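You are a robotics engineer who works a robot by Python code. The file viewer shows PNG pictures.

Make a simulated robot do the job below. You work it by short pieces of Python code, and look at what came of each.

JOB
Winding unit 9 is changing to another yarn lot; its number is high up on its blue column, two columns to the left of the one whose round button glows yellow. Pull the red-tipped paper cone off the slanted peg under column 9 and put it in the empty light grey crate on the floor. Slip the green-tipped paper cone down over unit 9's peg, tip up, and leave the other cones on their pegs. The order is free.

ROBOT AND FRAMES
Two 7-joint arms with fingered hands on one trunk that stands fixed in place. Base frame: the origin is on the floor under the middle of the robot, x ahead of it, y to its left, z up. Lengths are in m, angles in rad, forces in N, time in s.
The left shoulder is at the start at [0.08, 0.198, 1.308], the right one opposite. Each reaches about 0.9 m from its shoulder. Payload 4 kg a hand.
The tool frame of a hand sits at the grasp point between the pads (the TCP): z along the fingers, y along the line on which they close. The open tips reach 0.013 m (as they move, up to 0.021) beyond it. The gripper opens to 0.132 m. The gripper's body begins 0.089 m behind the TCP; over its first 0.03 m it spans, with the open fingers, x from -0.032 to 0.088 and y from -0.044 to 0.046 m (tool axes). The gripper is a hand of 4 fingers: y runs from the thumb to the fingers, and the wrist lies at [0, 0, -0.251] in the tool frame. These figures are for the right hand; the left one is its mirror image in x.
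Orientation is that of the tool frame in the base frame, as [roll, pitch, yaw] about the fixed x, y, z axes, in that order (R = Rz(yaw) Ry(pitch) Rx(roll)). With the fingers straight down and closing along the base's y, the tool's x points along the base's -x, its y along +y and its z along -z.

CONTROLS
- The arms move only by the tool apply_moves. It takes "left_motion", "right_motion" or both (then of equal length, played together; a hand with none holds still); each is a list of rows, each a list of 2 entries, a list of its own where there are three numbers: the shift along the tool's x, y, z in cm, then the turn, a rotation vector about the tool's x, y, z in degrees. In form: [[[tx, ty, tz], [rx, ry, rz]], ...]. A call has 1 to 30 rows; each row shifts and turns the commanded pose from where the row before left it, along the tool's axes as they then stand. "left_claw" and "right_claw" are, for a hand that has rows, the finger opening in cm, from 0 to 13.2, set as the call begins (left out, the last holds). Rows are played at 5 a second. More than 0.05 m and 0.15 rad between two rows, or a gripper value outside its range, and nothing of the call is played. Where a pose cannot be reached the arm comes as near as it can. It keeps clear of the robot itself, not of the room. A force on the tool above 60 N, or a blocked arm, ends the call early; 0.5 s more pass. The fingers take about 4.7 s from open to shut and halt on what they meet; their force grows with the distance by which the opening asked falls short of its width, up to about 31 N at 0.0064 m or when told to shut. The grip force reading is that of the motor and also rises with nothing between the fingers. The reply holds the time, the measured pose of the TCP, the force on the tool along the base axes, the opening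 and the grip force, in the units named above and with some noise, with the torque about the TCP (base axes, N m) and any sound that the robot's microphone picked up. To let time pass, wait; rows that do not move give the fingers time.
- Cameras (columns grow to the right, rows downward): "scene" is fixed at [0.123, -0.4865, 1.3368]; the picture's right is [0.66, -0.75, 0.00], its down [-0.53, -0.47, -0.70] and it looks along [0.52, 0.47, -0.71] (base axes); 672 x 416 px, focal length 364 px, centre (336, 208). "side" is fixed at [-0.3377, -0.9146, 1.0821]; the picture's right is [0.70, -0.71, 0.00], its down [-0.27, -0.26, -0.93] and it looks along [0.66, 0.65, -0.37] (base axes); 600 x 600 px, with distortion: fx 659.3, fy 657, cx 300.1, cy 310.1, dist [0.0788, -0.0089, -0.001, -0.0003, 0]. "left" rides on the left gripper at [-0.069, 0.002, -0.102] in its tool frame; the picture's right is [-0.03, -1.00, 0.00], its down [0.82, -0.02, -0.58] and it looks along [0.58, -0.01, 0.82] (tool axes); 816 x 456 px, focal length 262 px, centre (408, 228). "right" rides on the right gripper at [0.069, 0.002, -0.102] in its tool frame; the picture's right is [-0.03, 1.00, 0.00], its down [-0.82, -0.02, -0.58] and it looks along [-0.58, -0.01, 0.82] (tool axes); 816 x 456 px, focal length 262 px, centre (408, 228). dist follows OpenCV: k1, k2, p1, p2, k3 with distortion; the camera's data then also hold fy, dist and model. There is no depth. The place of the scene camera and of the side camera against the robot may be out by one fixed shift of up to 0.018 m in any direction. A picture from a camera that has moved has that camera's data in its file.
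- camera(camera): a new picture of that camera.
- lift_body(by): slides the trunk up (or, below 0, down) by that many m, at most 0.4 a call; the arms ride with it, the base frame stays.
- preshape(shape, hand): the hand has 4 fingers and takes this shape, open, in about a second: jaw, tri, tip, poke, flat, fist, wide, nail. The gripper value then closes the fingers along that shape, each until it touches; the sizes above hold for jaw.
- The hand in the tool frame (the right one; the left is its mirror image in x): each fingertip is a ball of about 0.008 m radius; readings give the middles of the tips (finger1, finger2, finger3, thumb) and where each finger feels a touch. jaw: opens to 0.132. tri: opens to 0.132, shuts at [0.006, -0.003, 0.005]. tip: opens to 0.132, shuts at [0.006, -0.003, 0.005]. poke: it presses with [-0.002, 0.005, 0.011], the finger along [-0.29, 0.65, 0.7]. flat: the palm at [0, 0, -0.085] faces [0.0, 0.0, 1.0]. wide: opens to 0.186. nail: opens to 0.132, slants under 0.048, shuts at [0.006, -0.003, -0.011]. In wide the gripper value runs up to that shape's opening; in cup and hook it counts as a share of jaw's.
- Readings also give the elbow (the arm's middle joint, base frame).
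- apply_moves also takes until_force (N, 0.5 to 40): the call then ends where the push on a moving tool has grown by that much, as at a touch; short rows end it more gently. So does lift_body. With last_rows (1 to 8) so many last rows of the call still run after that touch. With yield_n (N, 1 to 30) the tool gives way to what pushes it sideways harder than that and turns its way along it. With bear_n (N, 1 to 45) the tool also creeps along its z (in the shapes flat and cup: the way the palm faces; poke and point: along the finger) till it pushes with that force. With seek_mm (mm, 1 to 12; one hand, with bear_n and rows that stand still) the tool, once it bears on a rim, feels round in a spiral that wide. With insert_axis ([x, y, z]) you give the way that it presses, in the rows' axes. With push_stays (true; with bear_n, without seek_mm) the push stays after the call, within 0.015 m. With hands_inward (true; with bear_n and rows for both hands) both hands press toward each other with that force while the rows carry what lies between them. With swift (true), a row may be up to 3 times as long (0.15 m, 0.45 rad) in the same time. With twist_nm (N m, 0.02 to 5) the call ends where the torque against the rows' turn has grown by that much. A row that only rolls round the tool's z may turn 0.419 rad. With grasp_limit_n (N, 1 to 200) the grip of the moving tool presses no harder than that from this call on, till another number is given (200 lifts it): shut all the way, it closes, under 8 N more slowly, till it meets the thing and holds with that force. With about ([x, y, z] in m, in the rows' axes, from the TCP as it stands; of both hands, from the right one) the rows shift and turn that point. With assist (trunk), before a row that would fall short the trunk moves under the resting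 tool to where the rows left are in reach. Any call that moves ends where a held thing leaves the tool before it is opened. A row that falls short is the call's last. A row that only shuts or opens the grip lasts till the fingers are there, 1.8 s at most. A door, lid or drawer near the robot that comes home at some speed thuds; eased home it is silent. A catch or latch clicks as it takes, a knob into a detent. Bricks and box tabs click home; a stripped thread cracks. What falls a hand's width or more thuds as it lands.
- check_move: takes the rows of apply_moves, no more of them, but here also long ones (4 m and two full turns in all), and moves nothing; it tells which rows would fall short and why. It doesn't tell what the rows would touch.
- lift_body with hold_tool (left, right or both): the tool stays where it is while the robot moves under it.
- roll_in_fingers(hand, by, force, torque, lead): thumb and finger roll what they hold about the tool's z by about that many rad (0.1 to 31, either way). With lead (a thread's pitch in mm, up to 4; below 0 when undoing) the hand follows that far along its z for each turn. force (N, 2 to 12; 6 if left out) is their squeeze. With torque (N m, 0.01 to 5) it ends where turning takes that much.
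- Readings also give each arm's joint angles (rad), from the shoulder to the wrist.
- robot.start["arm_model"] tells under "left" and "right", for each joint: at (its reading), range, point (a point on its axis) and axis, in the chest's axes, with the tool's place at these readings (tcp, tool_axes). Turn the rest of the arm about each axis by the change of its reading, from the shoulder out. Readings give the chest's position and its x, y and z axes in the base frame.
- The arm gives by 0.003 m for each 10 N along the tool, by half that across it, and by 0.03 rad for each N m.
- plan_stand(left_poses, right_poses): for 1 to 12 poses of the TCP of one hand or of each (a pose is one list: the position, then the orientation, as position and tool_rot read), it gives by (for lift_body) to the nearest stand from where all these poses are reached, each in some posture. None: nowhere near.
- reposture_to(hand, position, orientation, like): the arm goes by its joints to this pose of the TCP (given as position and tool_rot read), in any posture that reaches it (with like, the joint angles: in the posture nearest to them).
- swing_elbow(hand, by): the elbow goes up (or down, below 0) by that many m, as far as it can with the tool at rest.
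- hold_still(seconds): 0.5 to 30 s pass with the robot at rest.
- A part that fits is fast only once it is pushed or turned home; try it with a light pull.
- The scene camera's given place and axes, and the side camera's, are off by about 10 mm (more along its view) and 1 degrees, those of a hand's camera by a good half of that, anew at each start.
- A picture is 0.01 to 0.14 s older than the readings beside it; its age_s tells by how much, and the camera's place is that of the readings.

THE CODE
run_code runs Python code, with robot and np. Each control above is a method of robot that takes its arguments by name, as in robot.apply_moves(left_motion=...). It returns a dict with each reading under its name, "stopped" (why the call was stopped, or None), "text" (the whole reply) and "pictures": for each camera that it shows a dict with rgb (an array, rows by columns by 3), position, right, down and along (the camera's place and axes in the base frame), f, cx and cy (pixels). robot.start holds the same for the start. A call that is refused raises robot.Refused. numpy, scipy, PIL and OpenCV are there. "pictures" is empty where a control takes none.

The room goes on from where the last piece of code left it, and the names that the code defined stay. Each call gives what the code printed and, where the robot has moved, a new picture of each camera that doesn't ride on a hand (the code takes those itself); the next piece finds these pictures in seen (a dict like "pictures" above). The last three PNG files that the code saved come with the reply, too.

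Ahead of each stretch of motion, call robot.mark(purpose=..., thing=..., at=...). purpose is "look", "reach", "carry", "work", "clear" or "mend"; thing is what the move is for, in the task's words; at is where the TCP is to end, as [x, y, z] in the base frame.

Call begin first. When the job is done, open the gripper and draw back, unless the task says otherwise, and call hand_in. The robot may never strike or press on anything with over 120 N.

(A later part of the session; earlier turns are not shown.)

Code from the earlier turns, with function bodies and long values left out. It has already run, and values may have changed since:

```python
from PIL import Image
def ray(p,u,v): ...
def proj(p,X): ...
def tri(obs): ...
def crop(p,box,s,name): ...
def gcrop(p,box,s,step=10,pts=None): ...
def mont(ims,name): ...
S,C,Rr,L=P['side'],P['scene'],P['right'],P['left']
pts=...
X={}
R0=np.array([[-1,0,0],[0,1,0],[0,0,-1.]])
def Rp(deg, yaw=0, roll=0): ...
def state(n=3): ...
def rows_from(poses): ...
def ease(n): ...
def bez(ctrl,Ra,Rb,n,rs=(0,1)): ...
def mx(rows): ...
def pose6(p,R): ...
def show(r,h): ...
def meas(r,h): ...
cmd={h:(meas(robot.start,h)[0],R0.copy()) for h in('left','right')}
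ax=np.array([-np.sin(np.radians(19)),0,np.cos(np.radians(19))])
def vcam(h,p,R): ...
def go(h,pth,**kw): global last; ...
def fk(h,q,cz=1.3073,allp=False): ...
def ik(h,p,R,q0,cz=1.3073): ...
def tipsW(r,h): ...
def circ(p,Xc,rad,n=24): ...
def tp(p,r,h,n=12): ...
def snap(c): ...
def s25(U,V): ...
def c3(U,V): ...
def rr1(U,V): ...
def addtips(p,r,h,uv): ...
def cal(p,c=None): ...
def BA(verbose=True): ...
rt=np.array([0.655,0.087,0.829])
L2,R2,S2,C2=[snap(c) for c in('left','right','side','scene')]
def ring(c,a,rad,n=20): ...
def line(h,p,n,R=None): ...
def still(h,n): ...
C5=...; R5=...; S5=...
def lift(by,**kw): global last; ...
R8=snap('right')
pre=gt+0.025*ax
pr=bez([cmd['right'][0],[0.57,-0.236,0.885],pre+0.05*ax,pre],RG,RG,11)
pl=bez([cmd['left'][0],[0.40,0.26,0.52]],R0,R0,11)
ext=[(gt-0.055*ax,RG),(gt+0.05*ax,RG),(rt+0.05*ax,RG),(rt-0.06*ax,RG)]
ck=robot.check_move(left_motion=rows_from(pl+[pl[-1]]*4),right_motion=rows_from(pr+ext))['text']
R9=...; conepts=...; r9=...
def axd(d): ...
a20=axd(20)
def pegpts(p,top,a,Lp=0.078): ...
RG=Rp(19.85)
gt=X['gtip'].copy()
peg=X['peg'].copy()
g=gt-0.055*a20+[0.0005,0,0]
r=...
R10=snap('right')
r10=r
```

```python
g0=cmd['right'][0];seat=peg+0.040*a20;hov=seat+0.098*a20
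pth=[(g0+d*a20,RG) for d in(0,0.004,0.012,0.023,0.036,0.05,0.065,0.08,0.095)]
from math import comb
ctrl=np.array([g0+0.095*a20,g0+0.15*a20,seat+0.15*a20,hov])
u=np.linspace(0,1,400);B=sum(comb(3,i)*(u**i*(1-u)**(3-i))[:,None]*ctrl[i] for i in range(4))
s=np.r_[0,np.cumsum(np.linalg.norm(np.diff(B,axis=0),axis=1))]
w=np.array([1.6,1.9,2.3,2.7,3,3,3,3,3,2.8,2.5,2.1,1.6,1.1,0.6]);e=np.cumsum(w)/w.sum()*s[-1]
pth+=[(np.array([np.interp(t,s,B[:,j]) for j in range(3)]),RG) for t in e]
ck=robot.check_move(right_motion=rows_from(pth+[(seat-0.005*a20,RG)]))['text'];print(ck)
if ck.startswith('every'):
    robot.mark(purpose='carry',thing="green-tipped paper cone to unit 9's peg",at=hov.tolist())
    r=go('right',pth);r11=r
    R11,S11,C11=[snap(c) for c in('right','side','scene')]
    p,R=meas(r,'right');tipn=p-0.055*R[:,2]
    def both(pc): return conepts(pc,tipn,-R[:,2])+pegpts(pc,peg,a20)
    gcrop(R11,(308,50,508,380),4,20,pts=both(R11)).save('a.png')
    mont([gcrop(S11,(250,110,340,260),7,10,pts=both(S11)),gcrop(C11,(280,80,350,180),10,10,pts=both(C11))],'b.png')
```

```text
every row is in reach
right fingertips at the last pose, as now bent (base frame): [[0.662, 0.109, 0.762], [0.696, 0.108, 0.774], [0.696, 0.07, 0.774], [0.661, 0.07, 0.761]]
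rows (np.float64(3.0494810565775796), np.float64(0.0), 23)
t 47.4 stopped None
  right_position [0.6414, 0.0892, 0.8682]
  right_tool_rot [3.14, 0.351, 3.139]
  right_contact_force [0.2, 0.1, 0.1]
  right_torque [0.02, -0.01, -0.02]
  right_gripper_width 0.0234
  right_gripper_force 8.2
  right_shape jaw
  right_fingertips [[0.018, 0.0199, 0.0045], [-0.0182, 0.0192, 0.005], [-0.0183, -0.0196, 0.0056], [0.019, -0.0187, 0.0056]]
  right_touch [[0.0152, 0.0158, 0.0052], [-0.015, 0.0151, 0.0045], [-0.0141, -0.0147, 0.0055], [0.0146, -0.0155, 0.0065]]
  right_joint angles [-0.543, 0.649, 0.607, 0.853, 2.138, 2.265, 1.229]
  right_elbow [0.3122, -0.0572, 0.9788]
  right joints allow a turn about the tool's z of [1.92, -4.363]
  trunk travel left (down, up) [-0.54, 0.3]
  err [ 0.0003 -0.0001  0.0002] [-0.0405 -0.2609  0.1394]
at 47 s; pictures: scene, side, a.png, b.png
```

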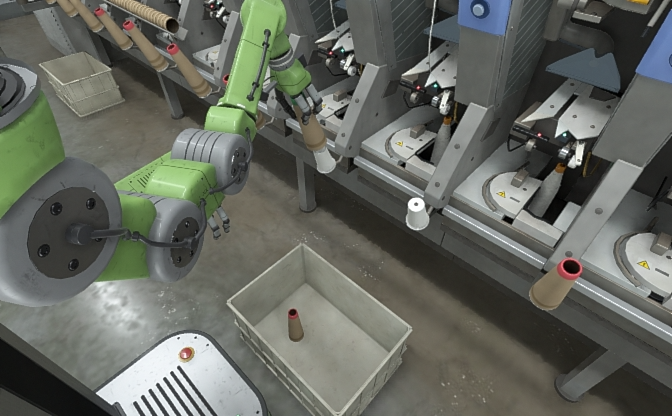

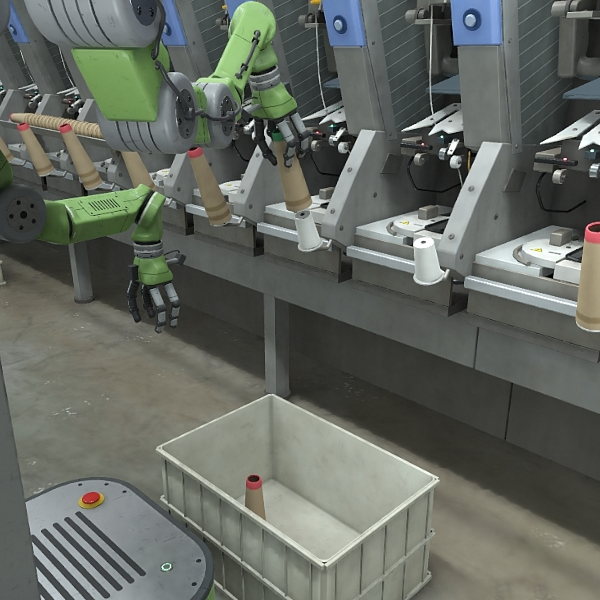

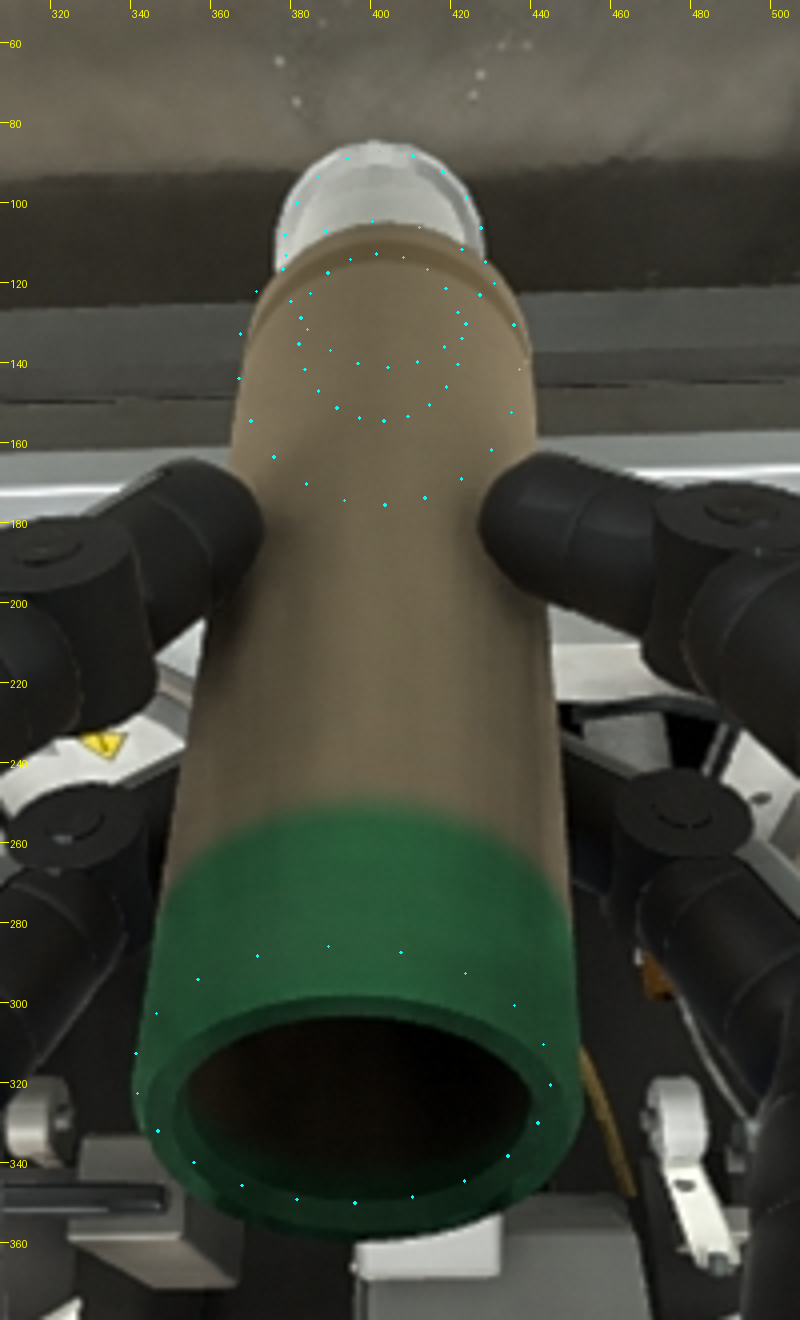

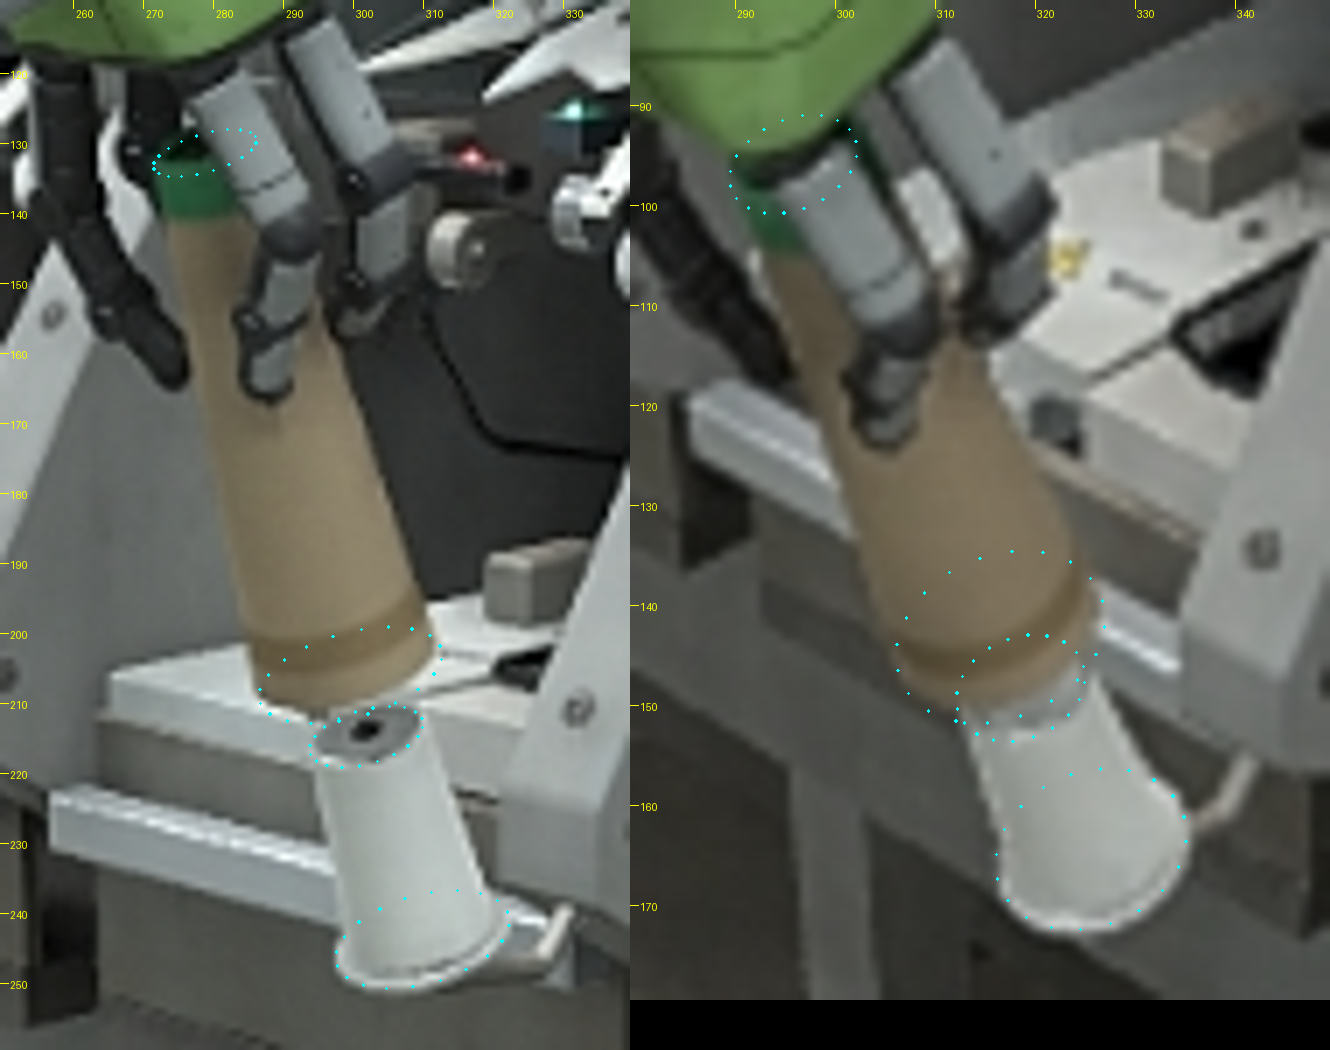

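```python
off=np.array([0,-0.0012,0])
robot.mark(purpose='work',thing="green-tipped paper cone, slipped over unit 9's peg",at=(seat+off).tolist())
ds=list(np.arange(0,0.0901,0.01))+[0.093,0.096,0.099,0.102,0.105,0.108]
pth=[(hov-d*a20+off*min(1,d/0.02),RG) for d in ds]
r=go('right',pth,until_force=3.5);r12=r
p,R=meas(r,'right');print('above seat',(p-seat)@a20, 'vs pickup',(p-meas(r10,'right')[0]))
R12,S12,C12=[snap(c) for c in('right','side','scene')]
gcrop(R12,(308,50,508,380),3,20).save('a.png')
mont([gcrop(S12,(270,160,350,270),8,10),gcrop(S,(270,160,350,270),8,10),gcrop(C12,(295,110,355,185),10,10)],'b.png')
```

```text
rows (np.float64(1.0017983829094588), np.float64(0.0), 15)
t 52.5 stopped stopped in row 14 (right hand): the force on the tool changed by as much as was asked; the commanded pose now lies on the row's line, as far along as the tool got
  right_position [0.675, 0.0873, 0.7764]
  right_tool_rot [3.141, 0.35, 3.14]
  right_contact_force [-1.3, -0.1, 0.6]
  right_torque [0.0, 0.05, 0.04]
  right_gripper_width 0.0252
  right_gripper_force 10.6
  right_shape jaw
  right_fingertips [[0.018, 0.0199, 0.0045], [-0.0176, 0.0187, 0.0033], [-0.0182, -0.0183, 0.0033], [0.019, -0.0187, 0.0056]]
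  right_touch [[0.0148, 0.0163, 0.005], [-0.0147, 0.0146, 0.0051], [-0.0155, -0.0152, 0.0051], [0.0145, -0.0151, 0.0043]]
  right_joint angles [-0.511, 0.749, 0.325, 0.791, 2.367, 1.888, 1.456]
  right_elbow [0.3246, -0.0612, 0.9596]
  right joints allow a turn about the tool's z of [1.571, -4.538]
  trunk travel left (down, up) [-0.541, 0.299]
  err [-0.003  -0.0008  0.0098] [-0.0028 -0.2035  0.0857]
above seat 0.0002850290351444055 vs pickup [ 0.003   0.3213 -0.0004]
at 53 s; pictures: scene, side, a.png, b.png
```

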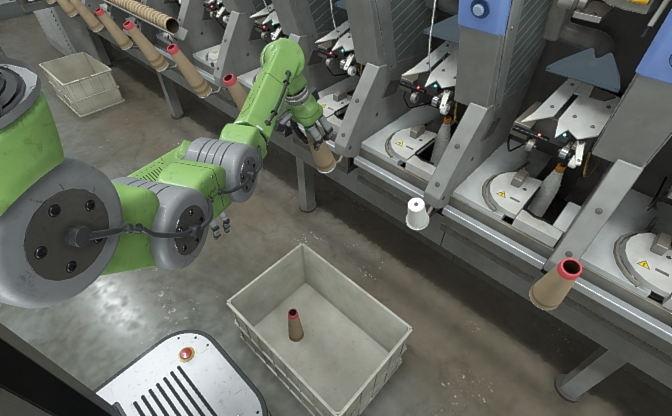

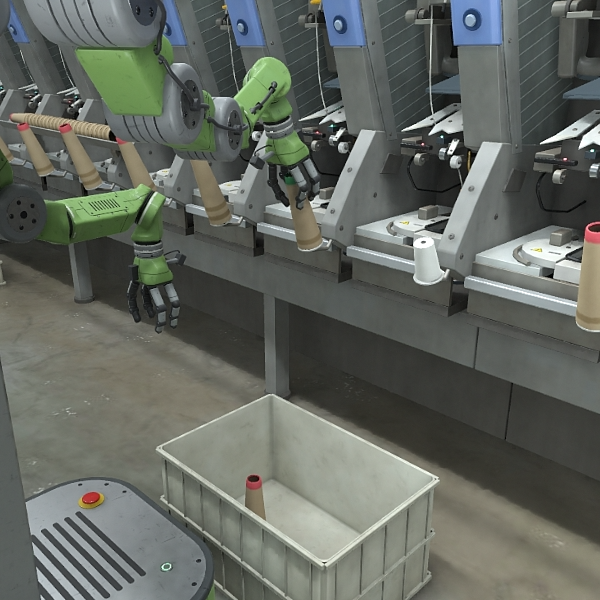

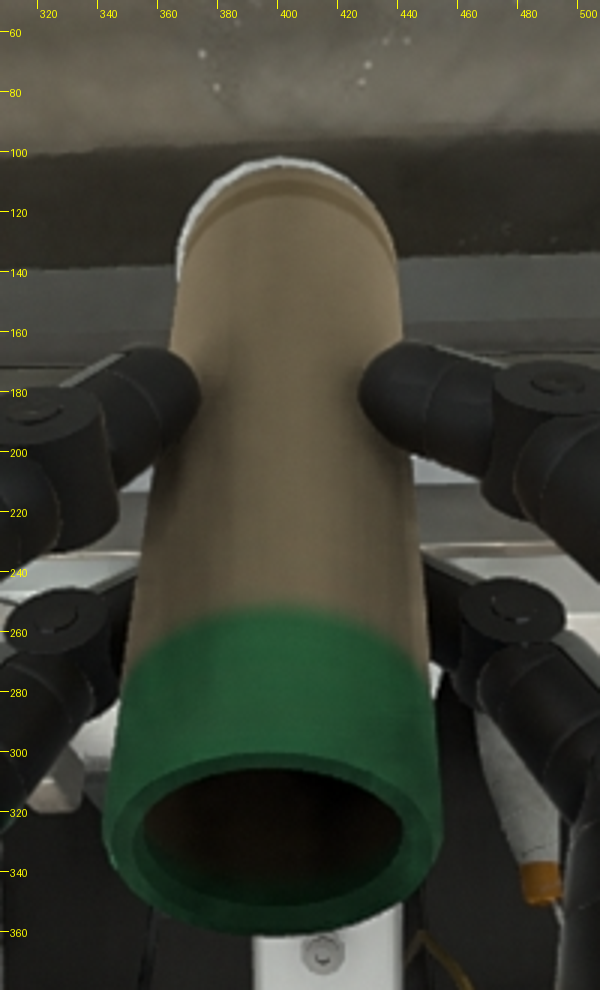

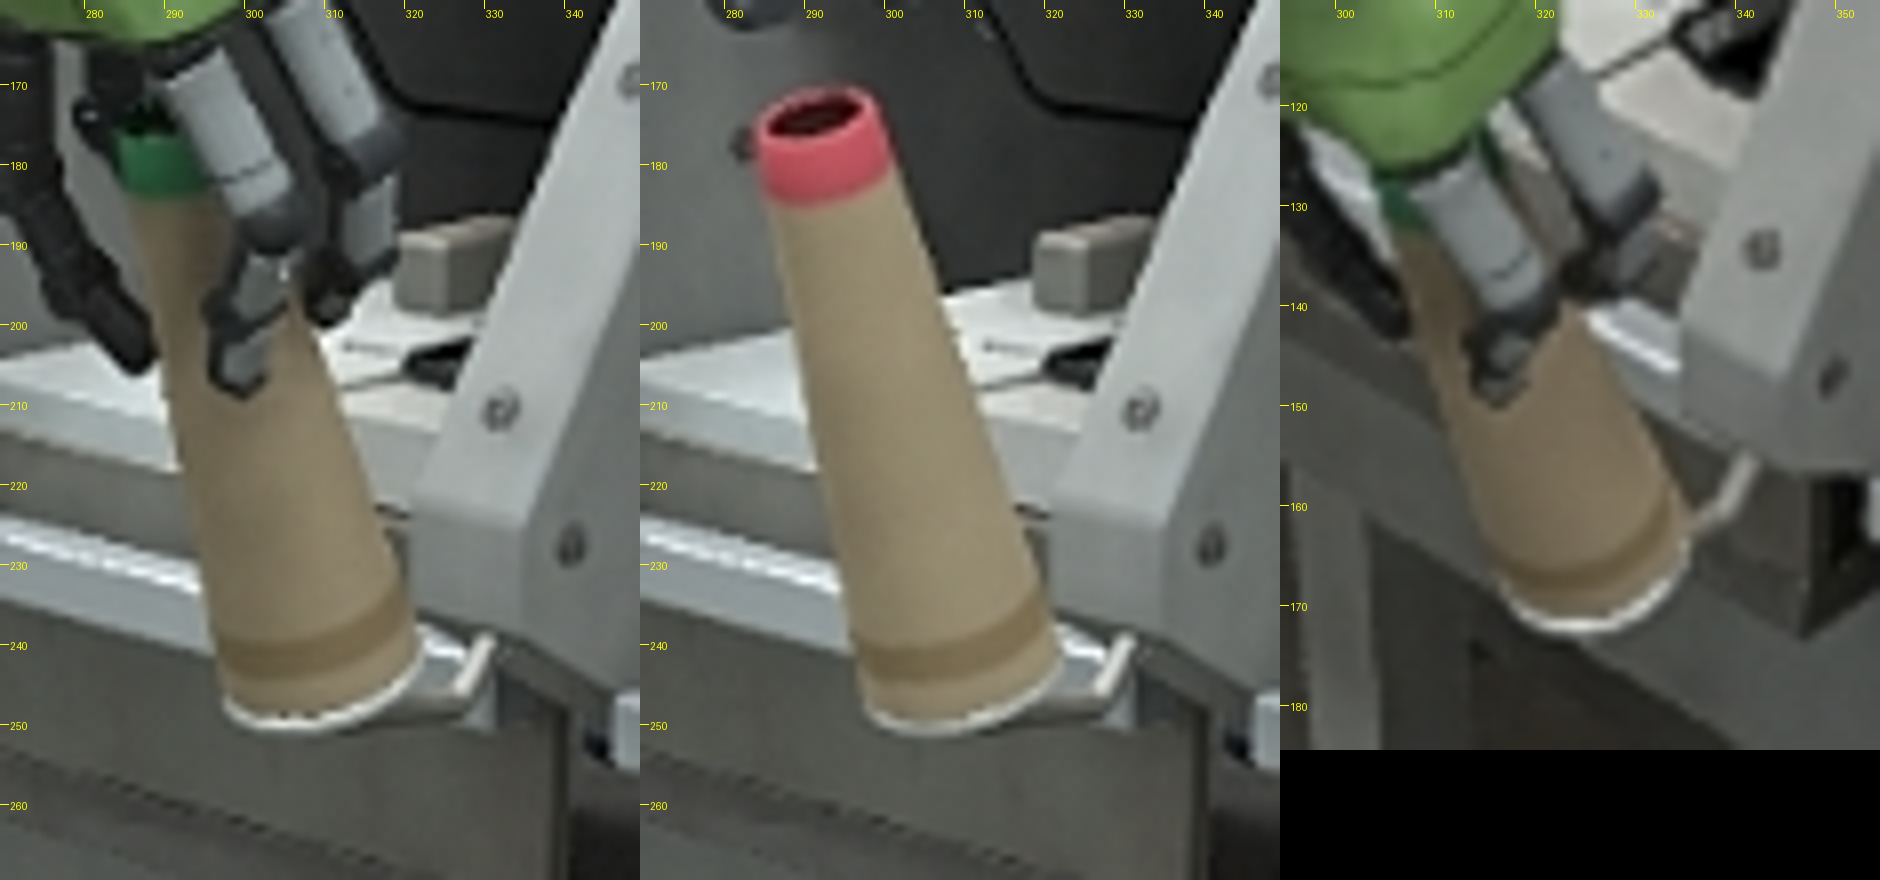

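```python
p0,Rc=cmd['right'];end=np.array([0.51,-0.07,0.89])
pth=[(p0+d*a20,Rc) for d in(0,0.005,0.015,0.03,0.048,0.067,0.086)]
ctrl=np.array([p0+0.086*a20,p0+0.135*a20,end])
B=sum(comb(2,i)*(u**i*(1-u)**(2-i))[:,None]*ctrl[i] for i in range(3))
s=np.r_[0,np.cumsum(np.linalg.norm(np.diff(B,axis=0),axis=1))]
w=np.array([2,2.3,2.7,3,3,2.8,2.3,1.6,0.8]);e=np.cumsum(w)/w.sum()*s[-1]
pth+=[(np.array([np.interp(t,s,B[:,j]) for j in range(3)]),Rc) for t in e]
ck=robot.check_move(right_motion=rows_from(pth))['text'];print(ck)
if ck.startswith('every'):
    robot.mark(purpose='clear',thing="green-tipped paper cone on unit 9's peg",at=end.tolist())
    r=go('right',still('right',1),right_claw=6.0)
    if r['right_gripper_width']>0.05:
        r=go('right',pth,right_claw=10)
R13,S13,C13=[snap(c) for c in('right','side','scene')]
Image.fromarray(R13['rgb']).rotate(180).resize((1632,912),Image.LANCZOS).save('r.png')
mont([gcrop(S13,(270,160,350,270),8,10),gcrop(S,(270,160,350,270),8,10),gcrop(C13,(295,110,355,185),10,10)],'b.png')
```

```text
every row is in reach
right fingertips at the last pose, as now bent (base frame): [[0.495, -0.049, 0.879], [0.529, -0.051, 0.892], [0.529, -0.088, 0.892], [0.494, -0.088, 0.878]]
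rows (np.float64(0.0), np.float64(0.0), 1)
t 54.0 stopped None
  right_position [0.6753, 0.0876, 0.7764]
  right_tool_rot [-3.141, 0.348, 3.14]
  right_contact_force [-0.2, -0.6, -0.6]
  right_mean force [-0.71, -0.23, 0.41]
  right_torque [0.0, -0.03, 0.01]
  right_gripper_width 0.0599
  right_gripper_force 0.0
  right_shape jaw
  right_fingertips [[0.0173, 0.0378, 0.005], [-0.0174, 0.0384, 0.0051], [-0.0186, -0.038, 0.0051], [0.0193, -0.0378, 0.0053]]
  right_joint angles [-0.511, 0.749, 0.325, 0.791, 2.367, 1.887, 1.457]
  right_elbow [0.3215, -0.0593, 0.9593]
  right joints allow a turn about the tool's z of [1.571, -4.538]
  trunk travel left (down, up) [-0.541, 0.299]
  err [0.0003 0.0003 0.    ] [0.0679 0.1146 0.    ]
rows (np.float64(3.2195375241943274), np.float64(0.0), 15)
t 57.5 stopped None
  right_position [0.5103, -0.07, 0.889]
  right_tool_rot [-3.141, 0.35, 3.138]
  right_contact_force [0.5, -0.7, 0.2]
  right_torque [0.04, 0.0, 0.0]
  right_gripper_width 0.0978
  right_gripper_force 0.1
  right_shape jaw
  right_fingertips [[0.0183, 0.0582, 0.0051], [-0.0181, 0.0577, 0.0049], [-0.0188, -0.0577, 0.0055], [0.0179, -0.0575, 0.0051]]
  right_joint angles [-0.354, -0.297, 1.47, 1.162, 1.89, 2.663, 0.735]
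  right_elbow [0.1906, -0.1563, 0.9432]
  right joints allow a turn about the tool's z of [2.443, -3.84]
  trunk travel left (down, up) [-0.541, 0.299]
  err [ 0.0003  0.     -0.001 ] [0.1072 0.     0.1076]
at 57 s; pictures: scene, side, r.png, b.png
```

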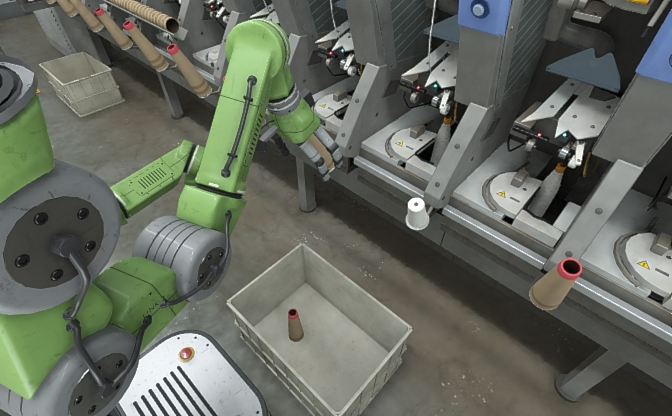

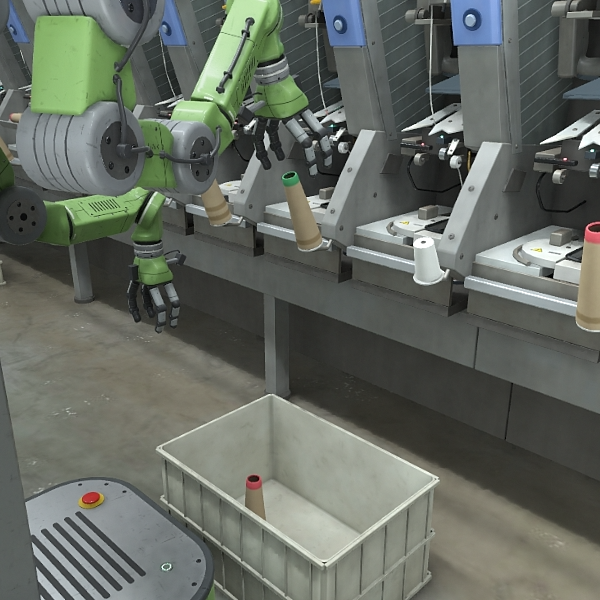

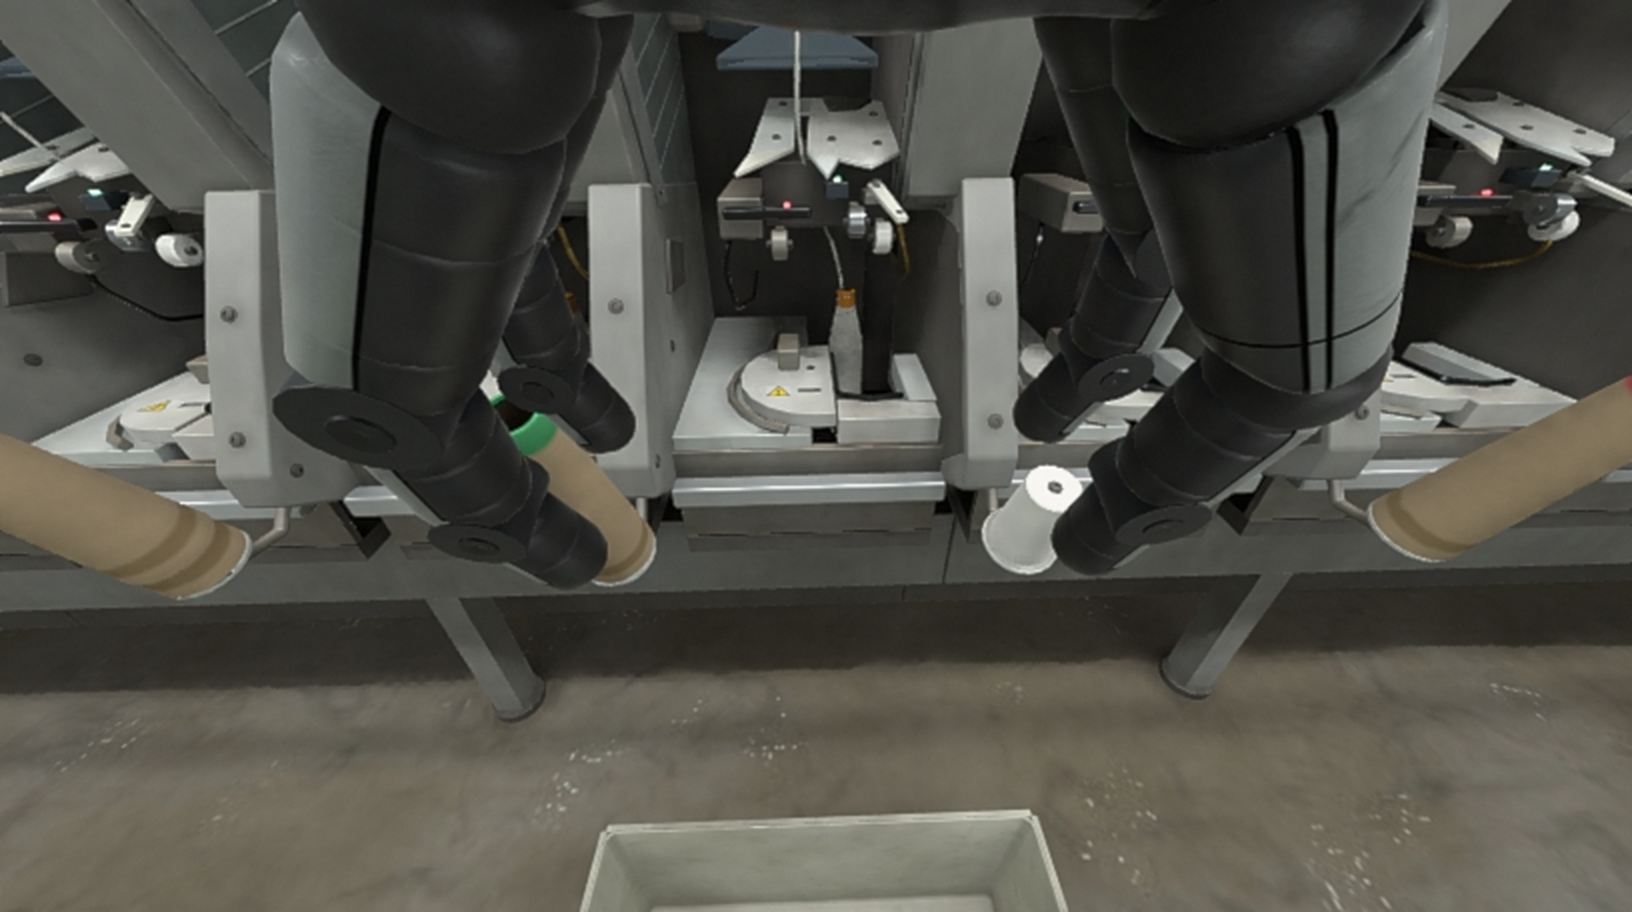

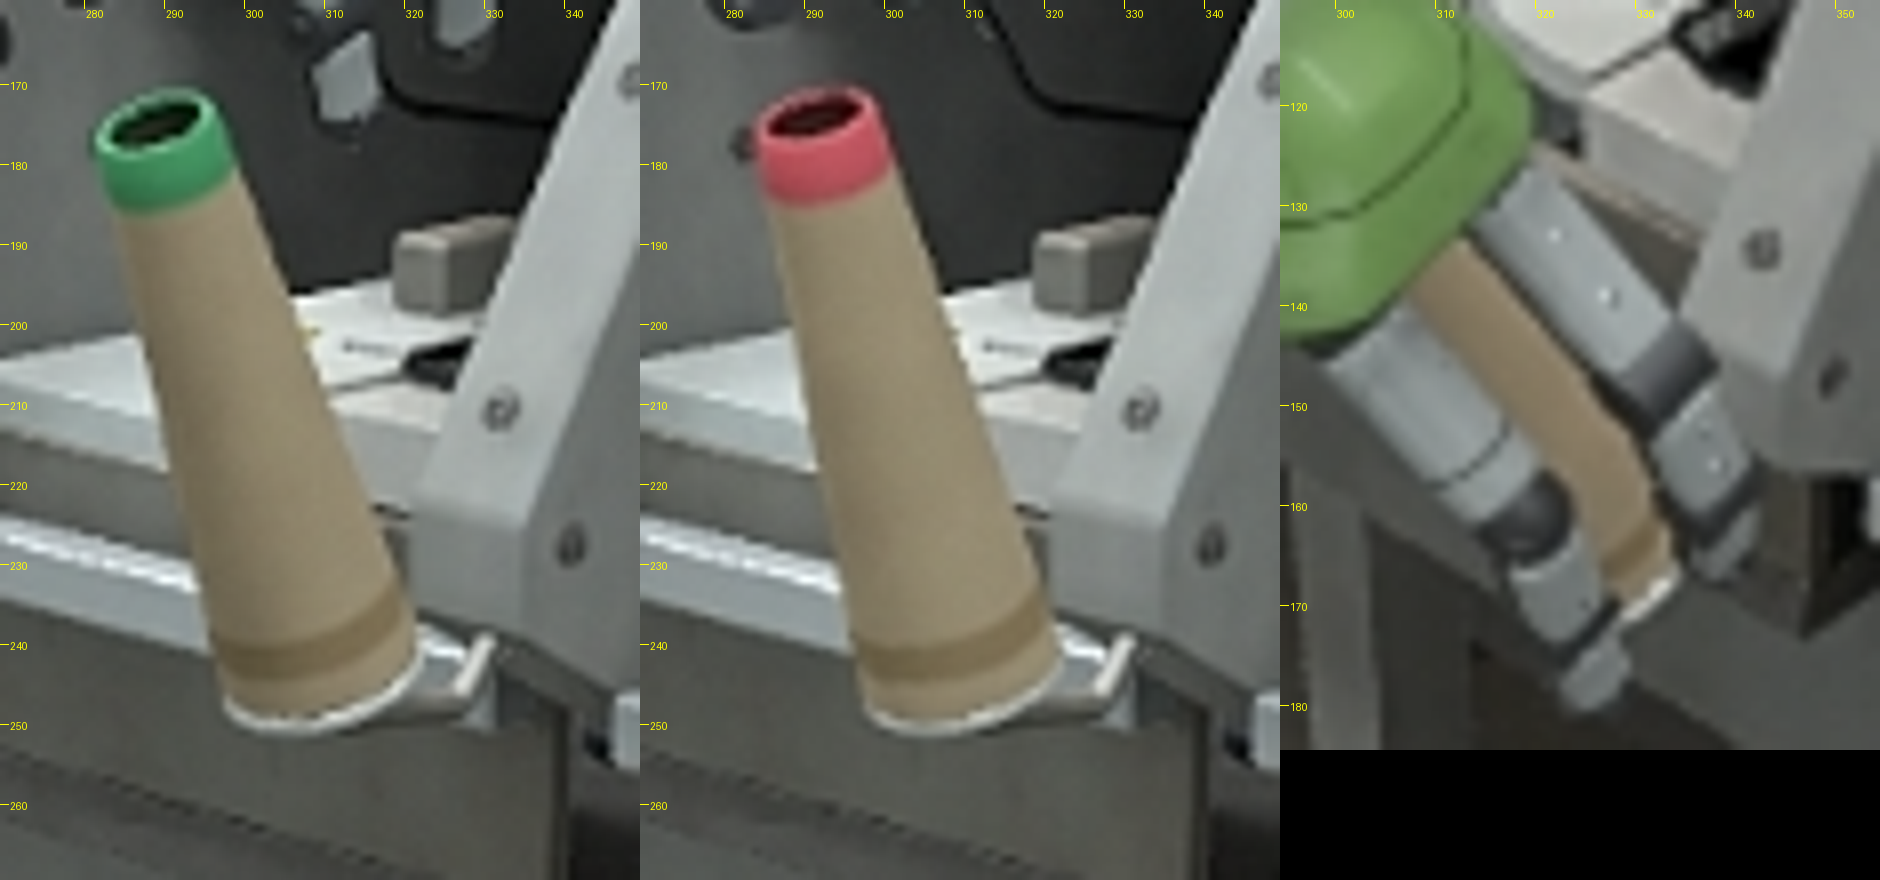

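Request:
hand_in()

```text
Handed in.
```

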